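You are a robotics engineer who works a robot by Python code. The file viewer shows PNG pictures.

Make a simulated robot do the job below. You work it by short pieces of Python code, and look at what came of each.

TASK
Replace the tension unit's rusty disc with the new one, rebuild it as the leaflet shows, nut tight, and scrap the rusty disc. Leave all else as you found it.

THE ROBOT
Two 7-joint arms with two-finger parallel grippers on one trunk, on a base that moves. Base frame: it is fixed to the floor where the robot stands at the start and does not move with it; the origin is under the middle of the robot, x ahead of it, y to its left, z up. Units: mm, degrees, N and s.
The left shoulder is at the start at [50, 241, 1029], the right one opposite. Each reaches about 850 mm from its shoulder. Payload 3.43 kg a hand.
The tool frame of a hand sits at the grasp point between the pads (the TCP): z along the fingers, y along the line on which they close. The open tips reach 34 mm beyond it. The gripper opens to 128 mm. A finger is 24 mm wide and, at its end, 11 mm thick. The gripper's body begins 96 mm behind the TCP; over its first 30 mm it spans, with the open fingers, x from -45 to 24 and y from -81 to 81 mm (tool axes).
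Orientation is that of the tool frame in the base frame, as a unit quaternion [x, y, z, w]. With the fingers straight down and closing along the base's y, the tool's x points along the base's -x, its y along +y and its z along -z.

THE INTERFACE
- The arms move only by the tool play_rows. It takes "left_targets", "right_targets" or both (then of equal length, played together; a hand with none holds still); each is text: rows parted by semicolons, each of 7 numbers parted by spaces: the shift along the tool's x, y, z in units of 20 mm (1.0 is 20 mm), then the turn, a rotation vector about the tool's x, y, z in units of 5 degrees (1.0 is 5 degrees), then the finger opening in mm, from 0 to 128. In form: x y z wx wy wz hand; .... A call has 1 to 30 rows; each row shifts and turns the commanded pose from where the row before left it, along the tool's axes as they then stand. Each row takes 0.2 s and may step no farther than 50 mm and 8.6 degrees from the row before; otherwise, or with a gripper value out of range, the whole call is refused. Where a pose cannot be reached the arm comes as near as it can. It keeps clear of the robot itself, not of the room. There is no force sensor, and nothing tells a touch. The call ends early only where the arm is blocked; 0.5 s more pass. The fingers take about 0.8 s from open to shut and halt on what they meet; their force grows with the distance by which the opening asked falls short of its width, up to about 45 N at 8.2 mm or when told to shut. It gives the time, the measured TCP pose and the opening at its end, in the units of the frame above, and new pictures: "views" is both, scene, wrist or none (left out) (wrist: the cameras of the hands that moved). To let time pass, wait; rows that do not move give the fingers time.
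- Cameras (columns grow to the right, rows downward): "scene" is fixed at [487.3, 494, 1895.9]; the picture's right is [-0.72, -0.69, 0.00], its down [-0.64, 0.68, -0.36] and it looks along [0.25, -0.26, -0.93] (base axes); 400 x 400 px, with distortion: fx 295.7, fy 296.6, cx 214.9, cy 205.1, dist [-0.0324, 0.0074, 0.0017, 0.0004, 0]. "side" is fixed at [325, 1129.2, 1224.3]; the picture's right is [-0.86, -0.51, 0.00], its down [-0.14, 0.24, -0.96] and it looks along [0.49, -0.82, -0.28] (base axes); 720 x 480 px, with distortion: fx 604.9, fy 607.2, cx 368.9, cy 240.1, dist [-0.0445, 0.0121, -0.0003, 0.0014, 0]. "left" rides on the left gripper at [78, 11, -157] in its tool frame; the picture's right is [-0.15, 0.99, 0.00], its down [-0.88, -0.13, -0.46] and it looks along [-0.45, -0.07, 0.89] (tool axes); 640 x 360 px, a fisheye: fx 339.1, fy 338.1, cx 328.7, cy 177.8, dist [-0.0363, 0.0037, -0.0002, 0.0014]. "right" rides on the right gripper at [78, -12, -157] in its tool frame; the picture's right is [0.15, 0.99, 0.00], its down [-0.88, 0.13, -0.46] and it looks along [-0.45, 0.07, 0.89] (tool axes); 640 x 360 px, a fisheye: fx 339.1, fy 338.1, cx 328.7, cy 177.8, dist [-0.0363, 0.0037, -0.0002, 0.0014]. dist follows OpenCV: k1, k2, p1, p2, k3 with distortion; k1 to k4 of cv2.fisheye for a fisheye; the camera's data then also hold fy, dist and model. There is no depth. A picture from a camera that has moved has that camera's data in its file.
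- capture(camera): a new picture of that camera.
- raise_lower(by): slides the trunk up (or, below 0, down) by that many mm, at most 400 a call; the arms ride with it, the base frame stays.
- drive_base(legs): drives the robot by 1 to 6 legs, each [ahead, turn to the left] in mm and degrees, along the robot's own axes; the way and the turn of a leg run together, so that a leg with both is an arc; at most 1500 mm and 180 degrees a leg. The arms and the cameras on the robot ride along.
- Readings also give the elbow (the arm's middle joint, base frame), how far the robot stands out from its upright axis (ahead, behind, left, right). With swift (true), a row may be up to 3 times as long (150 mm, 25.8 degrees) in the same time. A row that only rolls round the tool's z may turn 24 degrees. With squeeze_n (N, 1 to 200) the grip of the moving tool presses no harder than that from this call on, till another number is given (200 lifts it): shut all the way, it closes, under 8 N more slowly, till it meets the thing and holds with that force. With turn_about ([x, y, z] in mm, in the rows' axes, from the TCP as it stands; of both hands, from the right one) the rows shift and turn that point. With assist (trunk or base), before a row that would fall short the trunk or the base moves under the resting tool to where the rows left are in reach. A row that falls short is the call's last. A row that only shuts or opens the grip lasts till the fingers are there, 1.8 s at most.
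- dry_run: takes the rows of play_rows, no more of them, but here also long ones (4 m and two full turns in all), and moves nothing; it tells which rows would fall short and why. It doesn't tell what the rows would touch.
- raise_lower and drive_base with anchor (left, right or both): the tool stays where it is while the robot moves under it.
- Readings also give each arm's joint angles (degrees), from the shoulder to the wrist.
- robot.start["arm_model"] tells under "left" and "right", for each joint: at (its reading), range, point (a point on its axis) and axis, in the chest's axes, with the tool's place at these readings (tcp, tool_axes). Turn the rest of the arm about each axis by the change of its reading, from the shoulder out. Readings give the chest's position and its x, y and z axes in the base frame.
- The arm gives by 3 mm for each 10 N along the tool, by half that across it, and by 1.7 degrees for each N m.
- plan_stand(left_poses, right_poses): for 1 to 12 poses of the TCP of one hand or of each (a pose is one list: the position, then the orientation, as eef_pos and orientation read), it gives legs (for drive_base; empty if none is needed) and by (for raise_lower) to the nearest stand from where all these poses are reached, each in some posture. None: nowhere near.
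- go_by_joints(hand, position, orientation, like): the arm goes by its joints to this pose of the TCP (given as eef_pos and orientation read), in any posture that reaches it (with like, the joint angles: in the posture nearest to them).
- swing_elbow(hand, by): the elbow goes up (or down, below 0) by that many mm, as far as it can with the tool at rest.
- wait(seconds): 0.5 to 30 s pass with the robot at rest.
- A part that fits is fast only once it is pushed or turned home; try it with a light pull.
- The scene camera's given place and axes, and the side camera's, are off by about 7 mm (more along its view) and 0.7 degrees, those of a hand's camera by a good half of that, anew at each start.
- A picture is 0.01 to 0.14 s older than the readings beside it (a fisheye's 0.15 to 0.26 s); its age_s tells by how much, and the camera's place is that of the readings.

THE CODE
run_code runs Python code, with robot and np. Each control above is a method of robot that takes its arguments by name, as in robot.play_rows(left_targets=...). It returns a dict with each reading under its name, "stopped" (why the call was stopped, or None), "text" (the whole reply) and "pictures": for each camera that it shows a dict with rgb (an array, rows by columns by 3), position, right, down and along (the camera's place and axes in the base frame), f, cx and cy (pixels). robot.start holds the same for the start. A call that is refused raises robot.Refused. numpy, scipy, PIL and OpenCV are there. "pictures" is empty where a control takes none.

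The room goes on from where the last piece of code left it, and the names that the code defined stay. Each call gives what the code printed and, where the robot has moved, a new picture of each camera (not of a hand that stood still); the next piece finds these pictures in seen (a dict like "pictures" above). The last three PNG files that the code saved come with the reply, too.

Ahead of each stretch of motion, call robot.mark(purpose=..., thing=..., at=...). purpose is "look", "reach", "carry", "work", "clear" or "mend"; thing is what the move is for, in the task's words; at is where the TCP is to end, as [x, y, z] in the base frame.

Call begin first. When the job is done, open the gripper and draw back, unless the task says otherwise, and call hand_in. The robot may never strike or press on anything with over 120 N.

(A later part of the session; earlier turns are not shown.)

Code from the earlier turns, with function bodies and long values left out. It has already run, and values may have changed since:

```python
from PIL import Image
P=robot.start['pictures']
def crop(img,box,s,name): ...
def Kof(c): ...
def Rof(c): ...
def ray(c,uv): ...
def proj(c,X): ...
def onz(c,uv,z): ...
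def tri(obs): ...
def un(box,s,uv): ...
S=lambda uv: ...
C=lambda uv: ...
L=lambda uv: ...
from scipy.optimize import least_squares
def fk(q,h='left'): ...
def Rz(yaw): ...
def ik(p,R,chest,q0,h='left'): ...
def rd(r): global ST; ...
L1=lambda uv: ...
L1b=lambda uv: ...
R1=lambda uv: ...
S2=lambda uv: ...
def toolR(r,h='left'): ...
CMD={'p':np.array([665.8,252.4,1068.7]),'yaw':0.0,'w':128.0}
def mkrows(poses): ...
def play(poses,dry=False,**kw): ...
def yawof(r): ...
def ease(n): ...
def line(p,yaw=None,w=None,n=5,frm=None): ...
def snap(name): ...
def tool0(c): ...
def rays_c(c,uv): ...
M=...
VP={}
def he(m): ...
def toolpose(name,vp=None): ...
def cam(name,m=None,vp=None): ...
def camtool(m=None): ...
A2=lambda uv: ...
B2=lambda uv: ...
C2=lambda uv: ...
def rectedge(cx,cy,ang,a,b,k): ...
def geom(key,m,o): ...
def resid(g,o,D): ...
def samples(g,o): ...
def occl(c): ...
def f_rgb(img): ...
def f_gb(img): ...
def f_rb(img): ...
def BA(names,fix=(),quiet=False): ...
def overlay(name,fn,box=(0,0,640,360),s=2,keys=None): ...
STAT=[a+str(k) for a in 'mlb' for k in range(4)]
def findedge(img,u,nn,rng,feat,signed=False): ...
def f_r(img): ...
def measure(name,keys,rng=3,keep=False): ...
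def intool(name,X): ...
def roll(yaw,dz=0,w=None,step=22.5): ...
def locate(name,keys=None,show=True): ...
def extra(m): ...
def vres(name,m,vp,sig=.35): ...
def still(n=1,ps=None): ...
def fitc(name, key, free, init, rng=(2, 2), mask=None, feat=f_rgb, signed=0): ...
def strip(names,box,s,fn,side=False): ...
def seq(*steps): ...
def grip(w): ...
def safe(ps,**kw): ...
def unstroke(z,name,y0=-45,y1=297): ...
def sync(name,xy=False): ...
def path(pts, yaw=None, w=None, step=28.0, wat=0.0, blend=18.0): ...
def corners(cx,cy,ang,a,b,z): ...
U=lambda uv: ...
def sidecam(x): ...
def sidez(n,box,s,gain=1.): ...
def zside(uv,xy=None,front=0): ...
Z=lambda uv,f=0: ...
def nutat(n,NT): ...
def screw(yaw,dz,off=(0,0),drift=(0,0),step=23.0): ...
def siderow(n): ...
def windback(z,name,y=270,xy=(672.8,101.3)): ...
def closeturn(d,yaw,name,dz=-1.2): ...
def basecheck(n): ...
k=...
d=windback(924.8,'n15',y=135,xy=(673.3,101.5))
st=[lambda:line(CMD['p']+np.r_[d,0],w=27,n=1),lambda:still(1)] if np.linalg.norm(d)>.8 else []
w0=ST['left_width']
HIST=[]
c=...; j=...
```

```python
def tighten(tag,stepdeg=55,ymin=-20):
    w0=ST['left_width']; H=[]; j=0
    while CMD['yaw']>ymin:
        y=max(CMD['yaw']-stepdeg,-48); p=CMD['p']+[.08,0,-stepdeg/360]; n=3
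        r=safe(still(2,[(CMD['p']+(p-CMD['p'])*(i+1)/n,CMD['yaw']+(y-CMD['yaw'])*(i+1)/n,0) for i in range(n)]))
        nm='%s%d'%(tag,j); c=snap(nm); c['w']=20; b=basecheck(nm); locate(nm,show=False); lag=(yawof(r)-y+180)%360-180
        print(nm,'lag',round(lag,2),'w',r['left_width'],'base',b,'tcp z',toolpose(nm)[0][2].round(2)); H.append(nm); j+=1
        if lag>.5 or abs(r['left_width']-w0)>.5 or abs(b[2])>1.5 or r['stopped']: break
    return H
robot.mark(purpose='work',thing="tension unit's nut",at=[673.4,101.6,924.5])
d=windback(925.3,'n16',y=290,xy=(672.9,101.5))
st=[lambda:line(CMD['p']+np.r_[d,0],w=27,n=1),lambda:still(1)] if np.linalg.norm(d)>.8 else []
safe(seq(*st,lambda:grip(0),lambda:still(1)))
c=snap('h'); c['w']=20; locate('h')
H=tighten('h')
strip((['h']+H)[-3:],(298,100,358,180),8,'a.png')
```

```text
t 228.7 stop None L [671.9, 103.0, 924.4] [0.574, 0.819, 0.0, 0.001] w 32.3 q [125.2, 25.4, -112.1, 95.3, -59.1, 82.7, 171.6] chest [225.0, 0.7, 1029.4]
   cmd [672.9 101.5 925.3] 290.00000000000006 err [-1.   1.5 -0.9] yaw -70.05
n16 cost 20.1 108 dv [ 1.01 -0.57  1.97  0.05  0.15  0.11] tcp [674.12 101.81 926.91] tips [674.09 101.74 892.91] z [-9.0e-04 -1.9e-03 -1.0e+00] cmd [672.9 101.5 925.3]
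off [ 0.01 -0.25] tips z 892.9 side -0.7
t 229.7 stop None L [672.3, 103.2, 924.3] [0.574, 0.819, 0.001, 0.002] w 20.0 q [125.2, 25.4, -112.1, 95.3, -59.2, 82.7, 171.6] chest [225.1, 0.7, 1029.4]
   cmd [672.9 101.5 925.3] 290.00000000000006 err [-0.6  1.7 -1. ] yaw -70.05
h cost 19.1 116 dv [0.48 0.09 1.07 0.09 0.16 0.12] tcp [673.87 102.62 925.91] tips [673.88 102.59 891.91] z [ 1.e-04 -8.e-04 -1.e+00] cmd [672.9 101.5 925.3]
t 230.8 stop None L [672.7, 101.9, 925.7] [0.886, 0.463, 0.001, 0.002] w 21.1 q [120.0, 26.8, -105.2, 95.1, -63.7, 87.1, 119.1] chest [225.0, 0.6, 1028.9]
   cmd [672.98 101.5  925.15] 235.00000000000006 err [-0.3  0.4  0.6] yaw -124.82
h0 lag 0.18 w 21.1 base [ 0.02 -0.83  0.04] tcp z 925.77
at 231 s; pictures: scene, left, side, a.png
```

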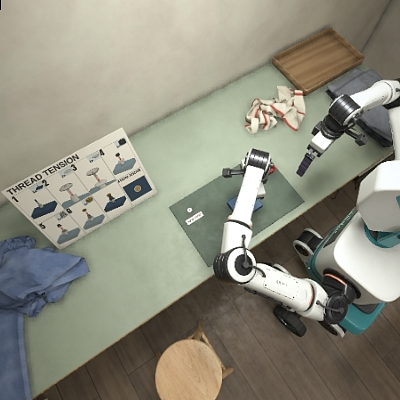

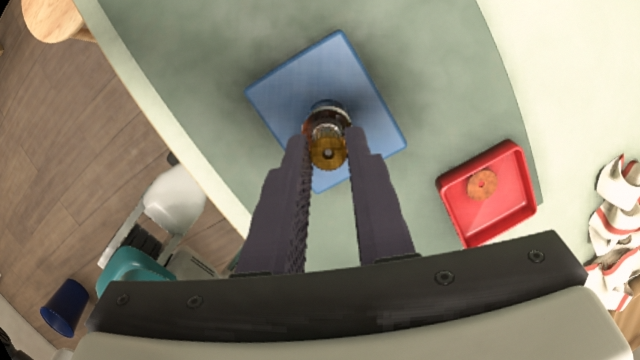

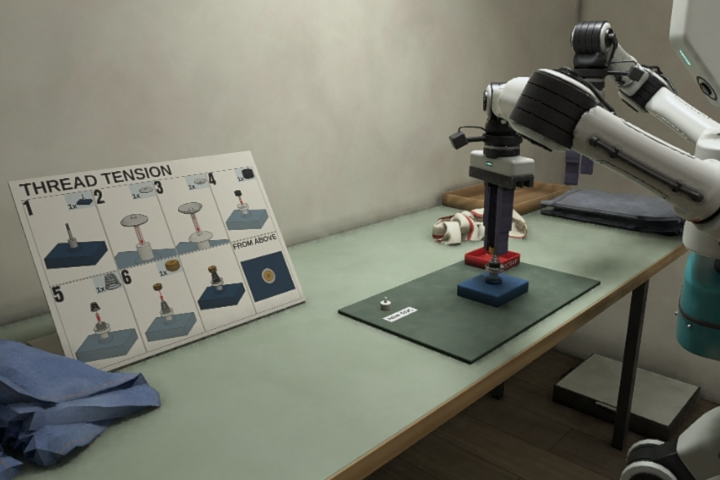

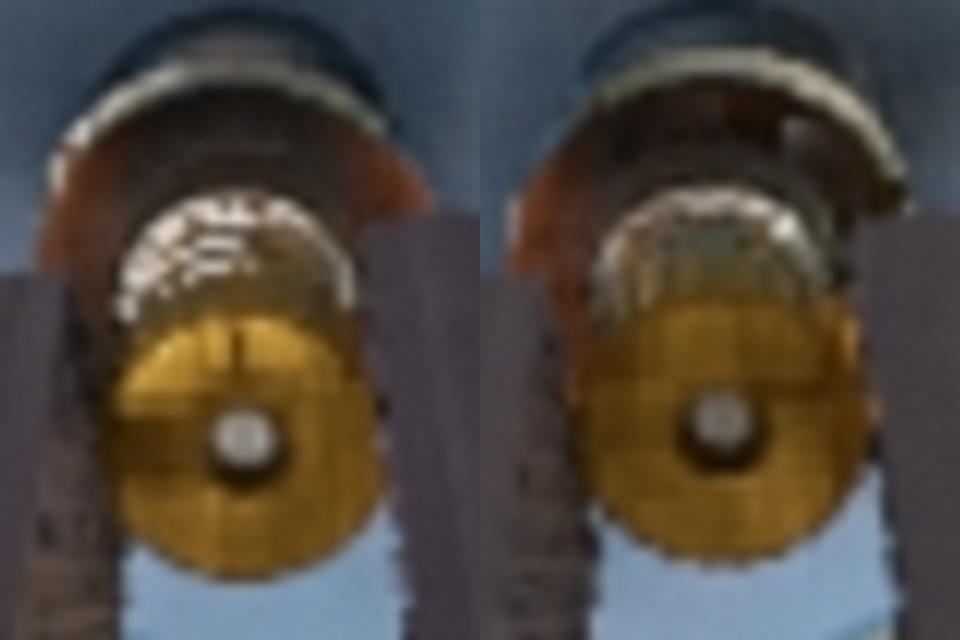

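```python
for j,dy in enumerate((14,21)):
    y=CMD['yaw']-dy; n=2
    r=safe(still(2,[(CMD['p'].copy(),CMD['yaw']-dy*(i+1)/n,0) for i in range(n)]))
    nm='k%d'%j; c=snap(nm); c['w']=20; b=basecheck(nm); locate(nm,show=False); lag=(yawof(r)-y+180)%360-180
    print(nm,'lag',round(lag,2),'w',r['left_width'],'base',b,'tcp z',toolpose(nm)[0][2].round(2),'dyaw',VP[nm][5].round(2))
strip(['h0','k0','k1'],(298,100,358,180),8,'a.png')
```

```text
t 231.7 stop None L [672.9, 102.0, 925.6] [0.936, 0.352, 0.0, -0.002] w 20.1 q [118.5, 26.9, -103.3, 94.7, -64.9, 88.6, 105.7] chest [225.1, 0.8, 1028.9]
   cmd [672.98 101.5  925.15] 221.00000000000006 err [-0.1  0.5  0.5] yaw -138.78
k0 lag 0.22 w 20.1 base [-0.38  0.38 -0.21] tcp z 925.81 dyaw 0.28
t 232.6 stop None L [672.6, 101.9, 925.6] [0.984, 0.177, 0.001, 0.0] w 21.4 q [116.4, 27.5, -100.5, 95.0, -66.8, 90.2, 85.8] chest [224.9, 0.7, 1028.9]
   cmd [672.98 101.5  925.15] 200.00000000000006 err [-0.4  0.4  0.5] yaw -159.61
k1 lag 0.39 w 21.4 base [-0.36  0.52 -0.19] tcp z 925.92 dyaw 0.58
at 233 s; pictures: scene, left, side, a.png
```

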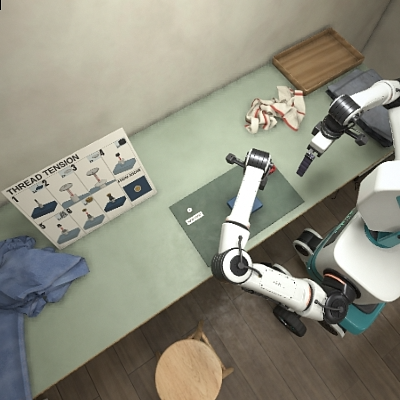

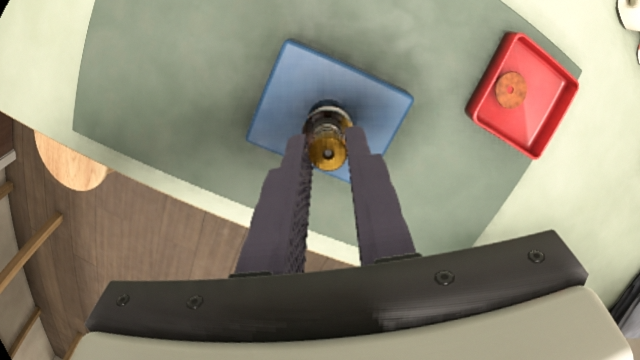

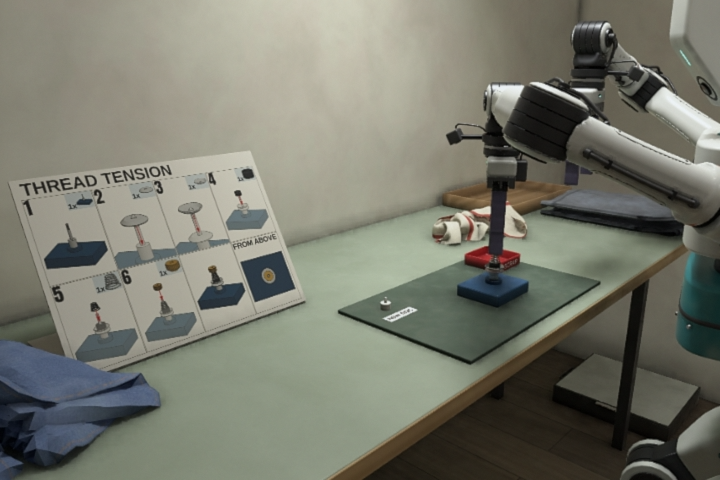

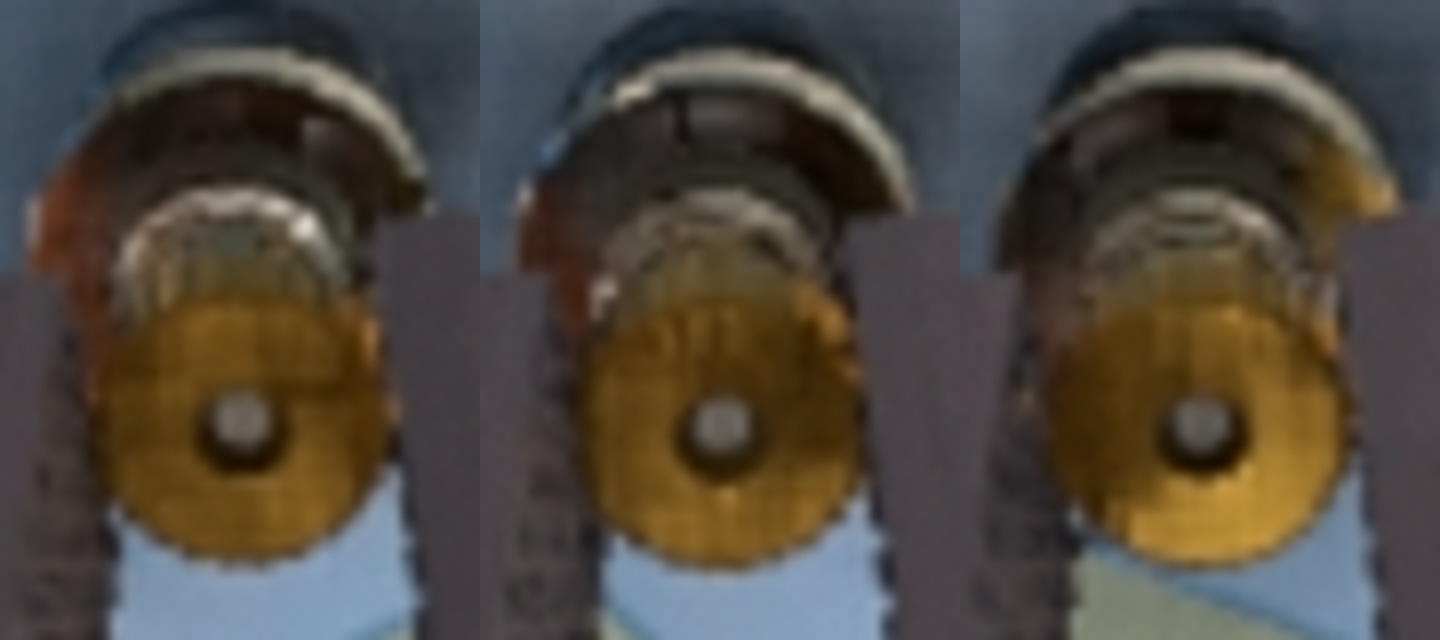

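```python
z0=toolpose('k1')[0][2]
safe(still(3,line(CMD['p']+[0,0,3],n=1)))
c=snap('k2'); c['w']=21; locate('k2'); rise=toolpose('k2')[0][2]-z0; print('rise under pull',round(rise,2))
if rise<1.0:
    robot.mark(purpose='clear',thing="tension unit's nut",at=[640,190,1040])
    safe(seq(lambda:grip(40)))
    safe(still(2,path([CMD['p']+[0,0,55],[640,190,1040]],w=100,wat=.35,step=34)))
    c=snap('z'); locate('z')
    Image.fromarray(np.hstack([np.array(Image.fromarray(im[236:292,472:518]).resize((46*14,56*14),Image.LANCZOS)) for im in(P['side']['rgb'],c['side']['rgb'])])).save('a.png')
    crop(robot.capture(camera='scene')['pictures']['scene']['rgb'],(160,140,320,280),6,'b.png')
```

```text
t 233.5 stop None L [672.7, 101.9, 925.6] [0.985, 0.175, 0.002, 0.0] w 21.4 q [116.5, 27.5, -100.4, 95.1, -66.7, 90.3, 85.7] chest [225.4, 0.7, 1028.8]
   cmd [672.98 101.5  928.15] 200.00000000000006 err [-0.3  0.4 -2.5] yaw -159.85
k2 cost 12.4 120 dv [ 0.94 -1.11  0.86  0.13  0.   -0.05] tcp [673.45 100.99 925.93] tips [673.51 101.07 891.93] z [ 0.0017  0.0022 -1.    ] cmd [672.98 101.5  928.15]
rise under pull 0.01
t 234.4 stop None L [673.4, 102.1, 928.5] [0.985, 0.175, 0.002, 0.0] w 39.9 q [116.7, 27.5, -100.2, 94.8, -66.5, 90.6, 85.5] chest [225.1, 0.7, 1029.0]
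   cmd [672.98 101.5  928.15] 200.00000000000006 err [0.4 0.6 0.4] yaw -159.85
t 236.4 stop None L [640.5, 189.8, 1039.3] [0.985, 0.175, 0.001, 0.0] w 99.7 q [128.1, 39.6, -95.5, 94.7, -58.8, 106.0, 78.4] chest [225.0, 0.7, 1029.1]
   cmd [ 640.  190. 1040.] 200.00000000000006 err [ 0.5 -0.2 -0.7] yaw -159.85
z cost 21.4 143 dv [-0.9   0.28 -0.04 -0.14  0.25 -0.02] tcp [ 641.07  190.23 1039.07] tips [ 641.    190.16 1005.07] z [-0.002 -0.002 -1.   ] cmd [ 640.  190. 1040.]
at 236 s; pictures: scene, left, side, a.png, b.png
```

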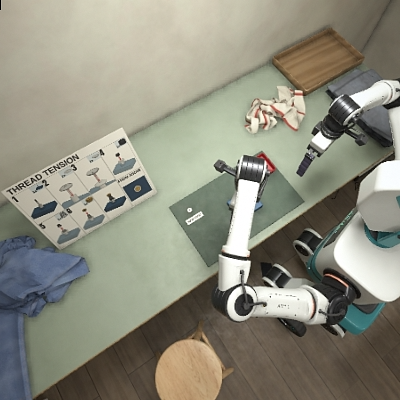

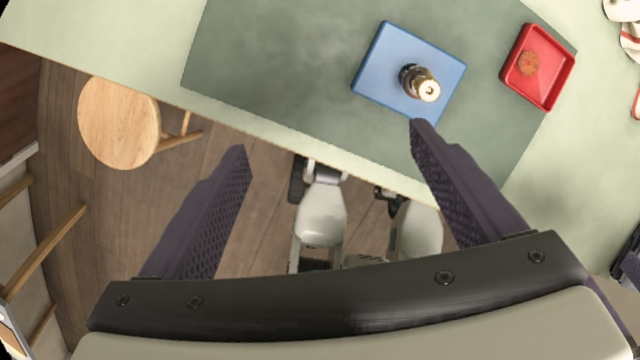

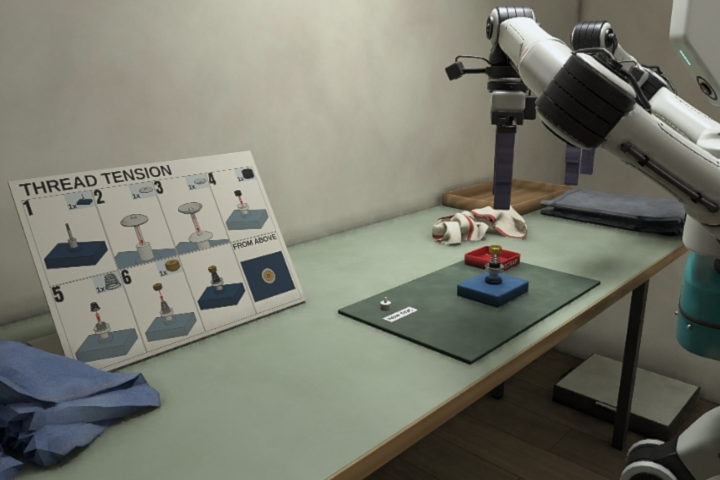

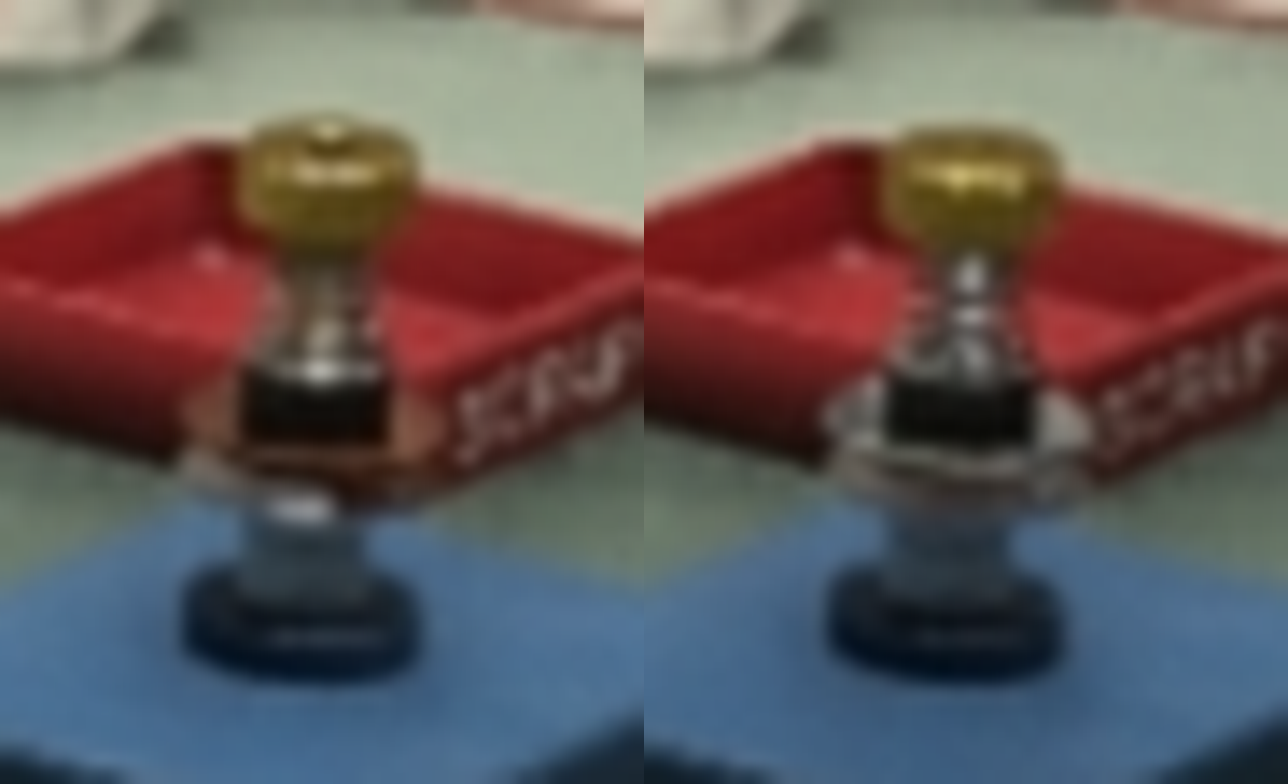

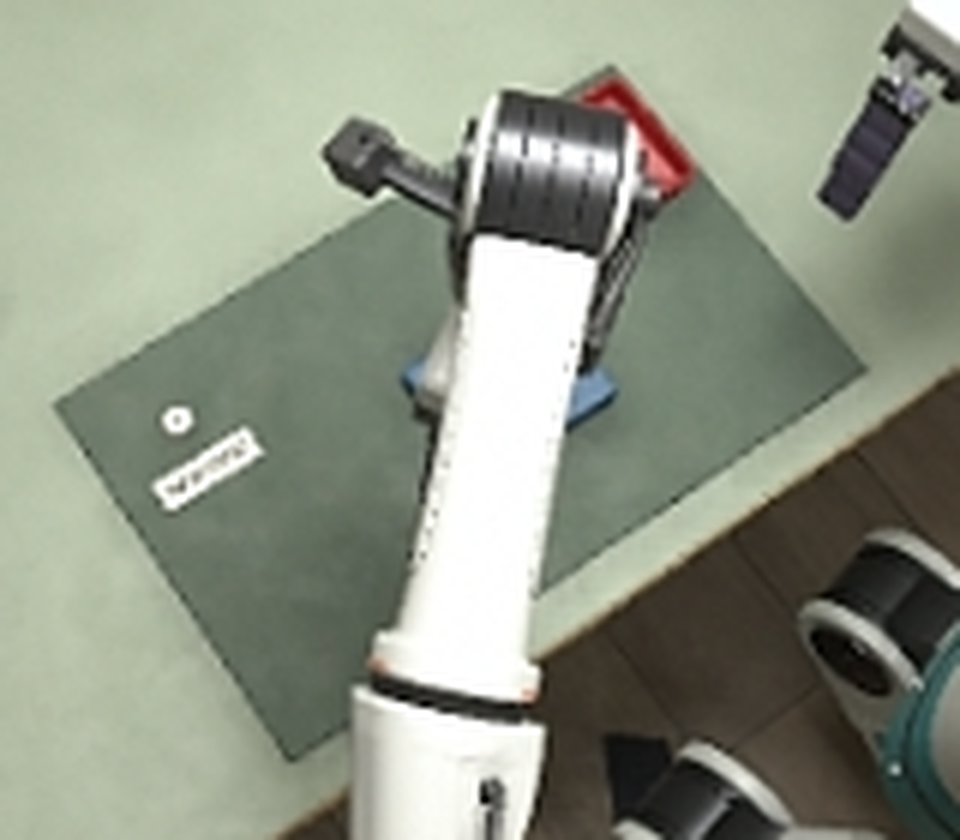

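Request:
hand_in()

```text
Handed in.
```

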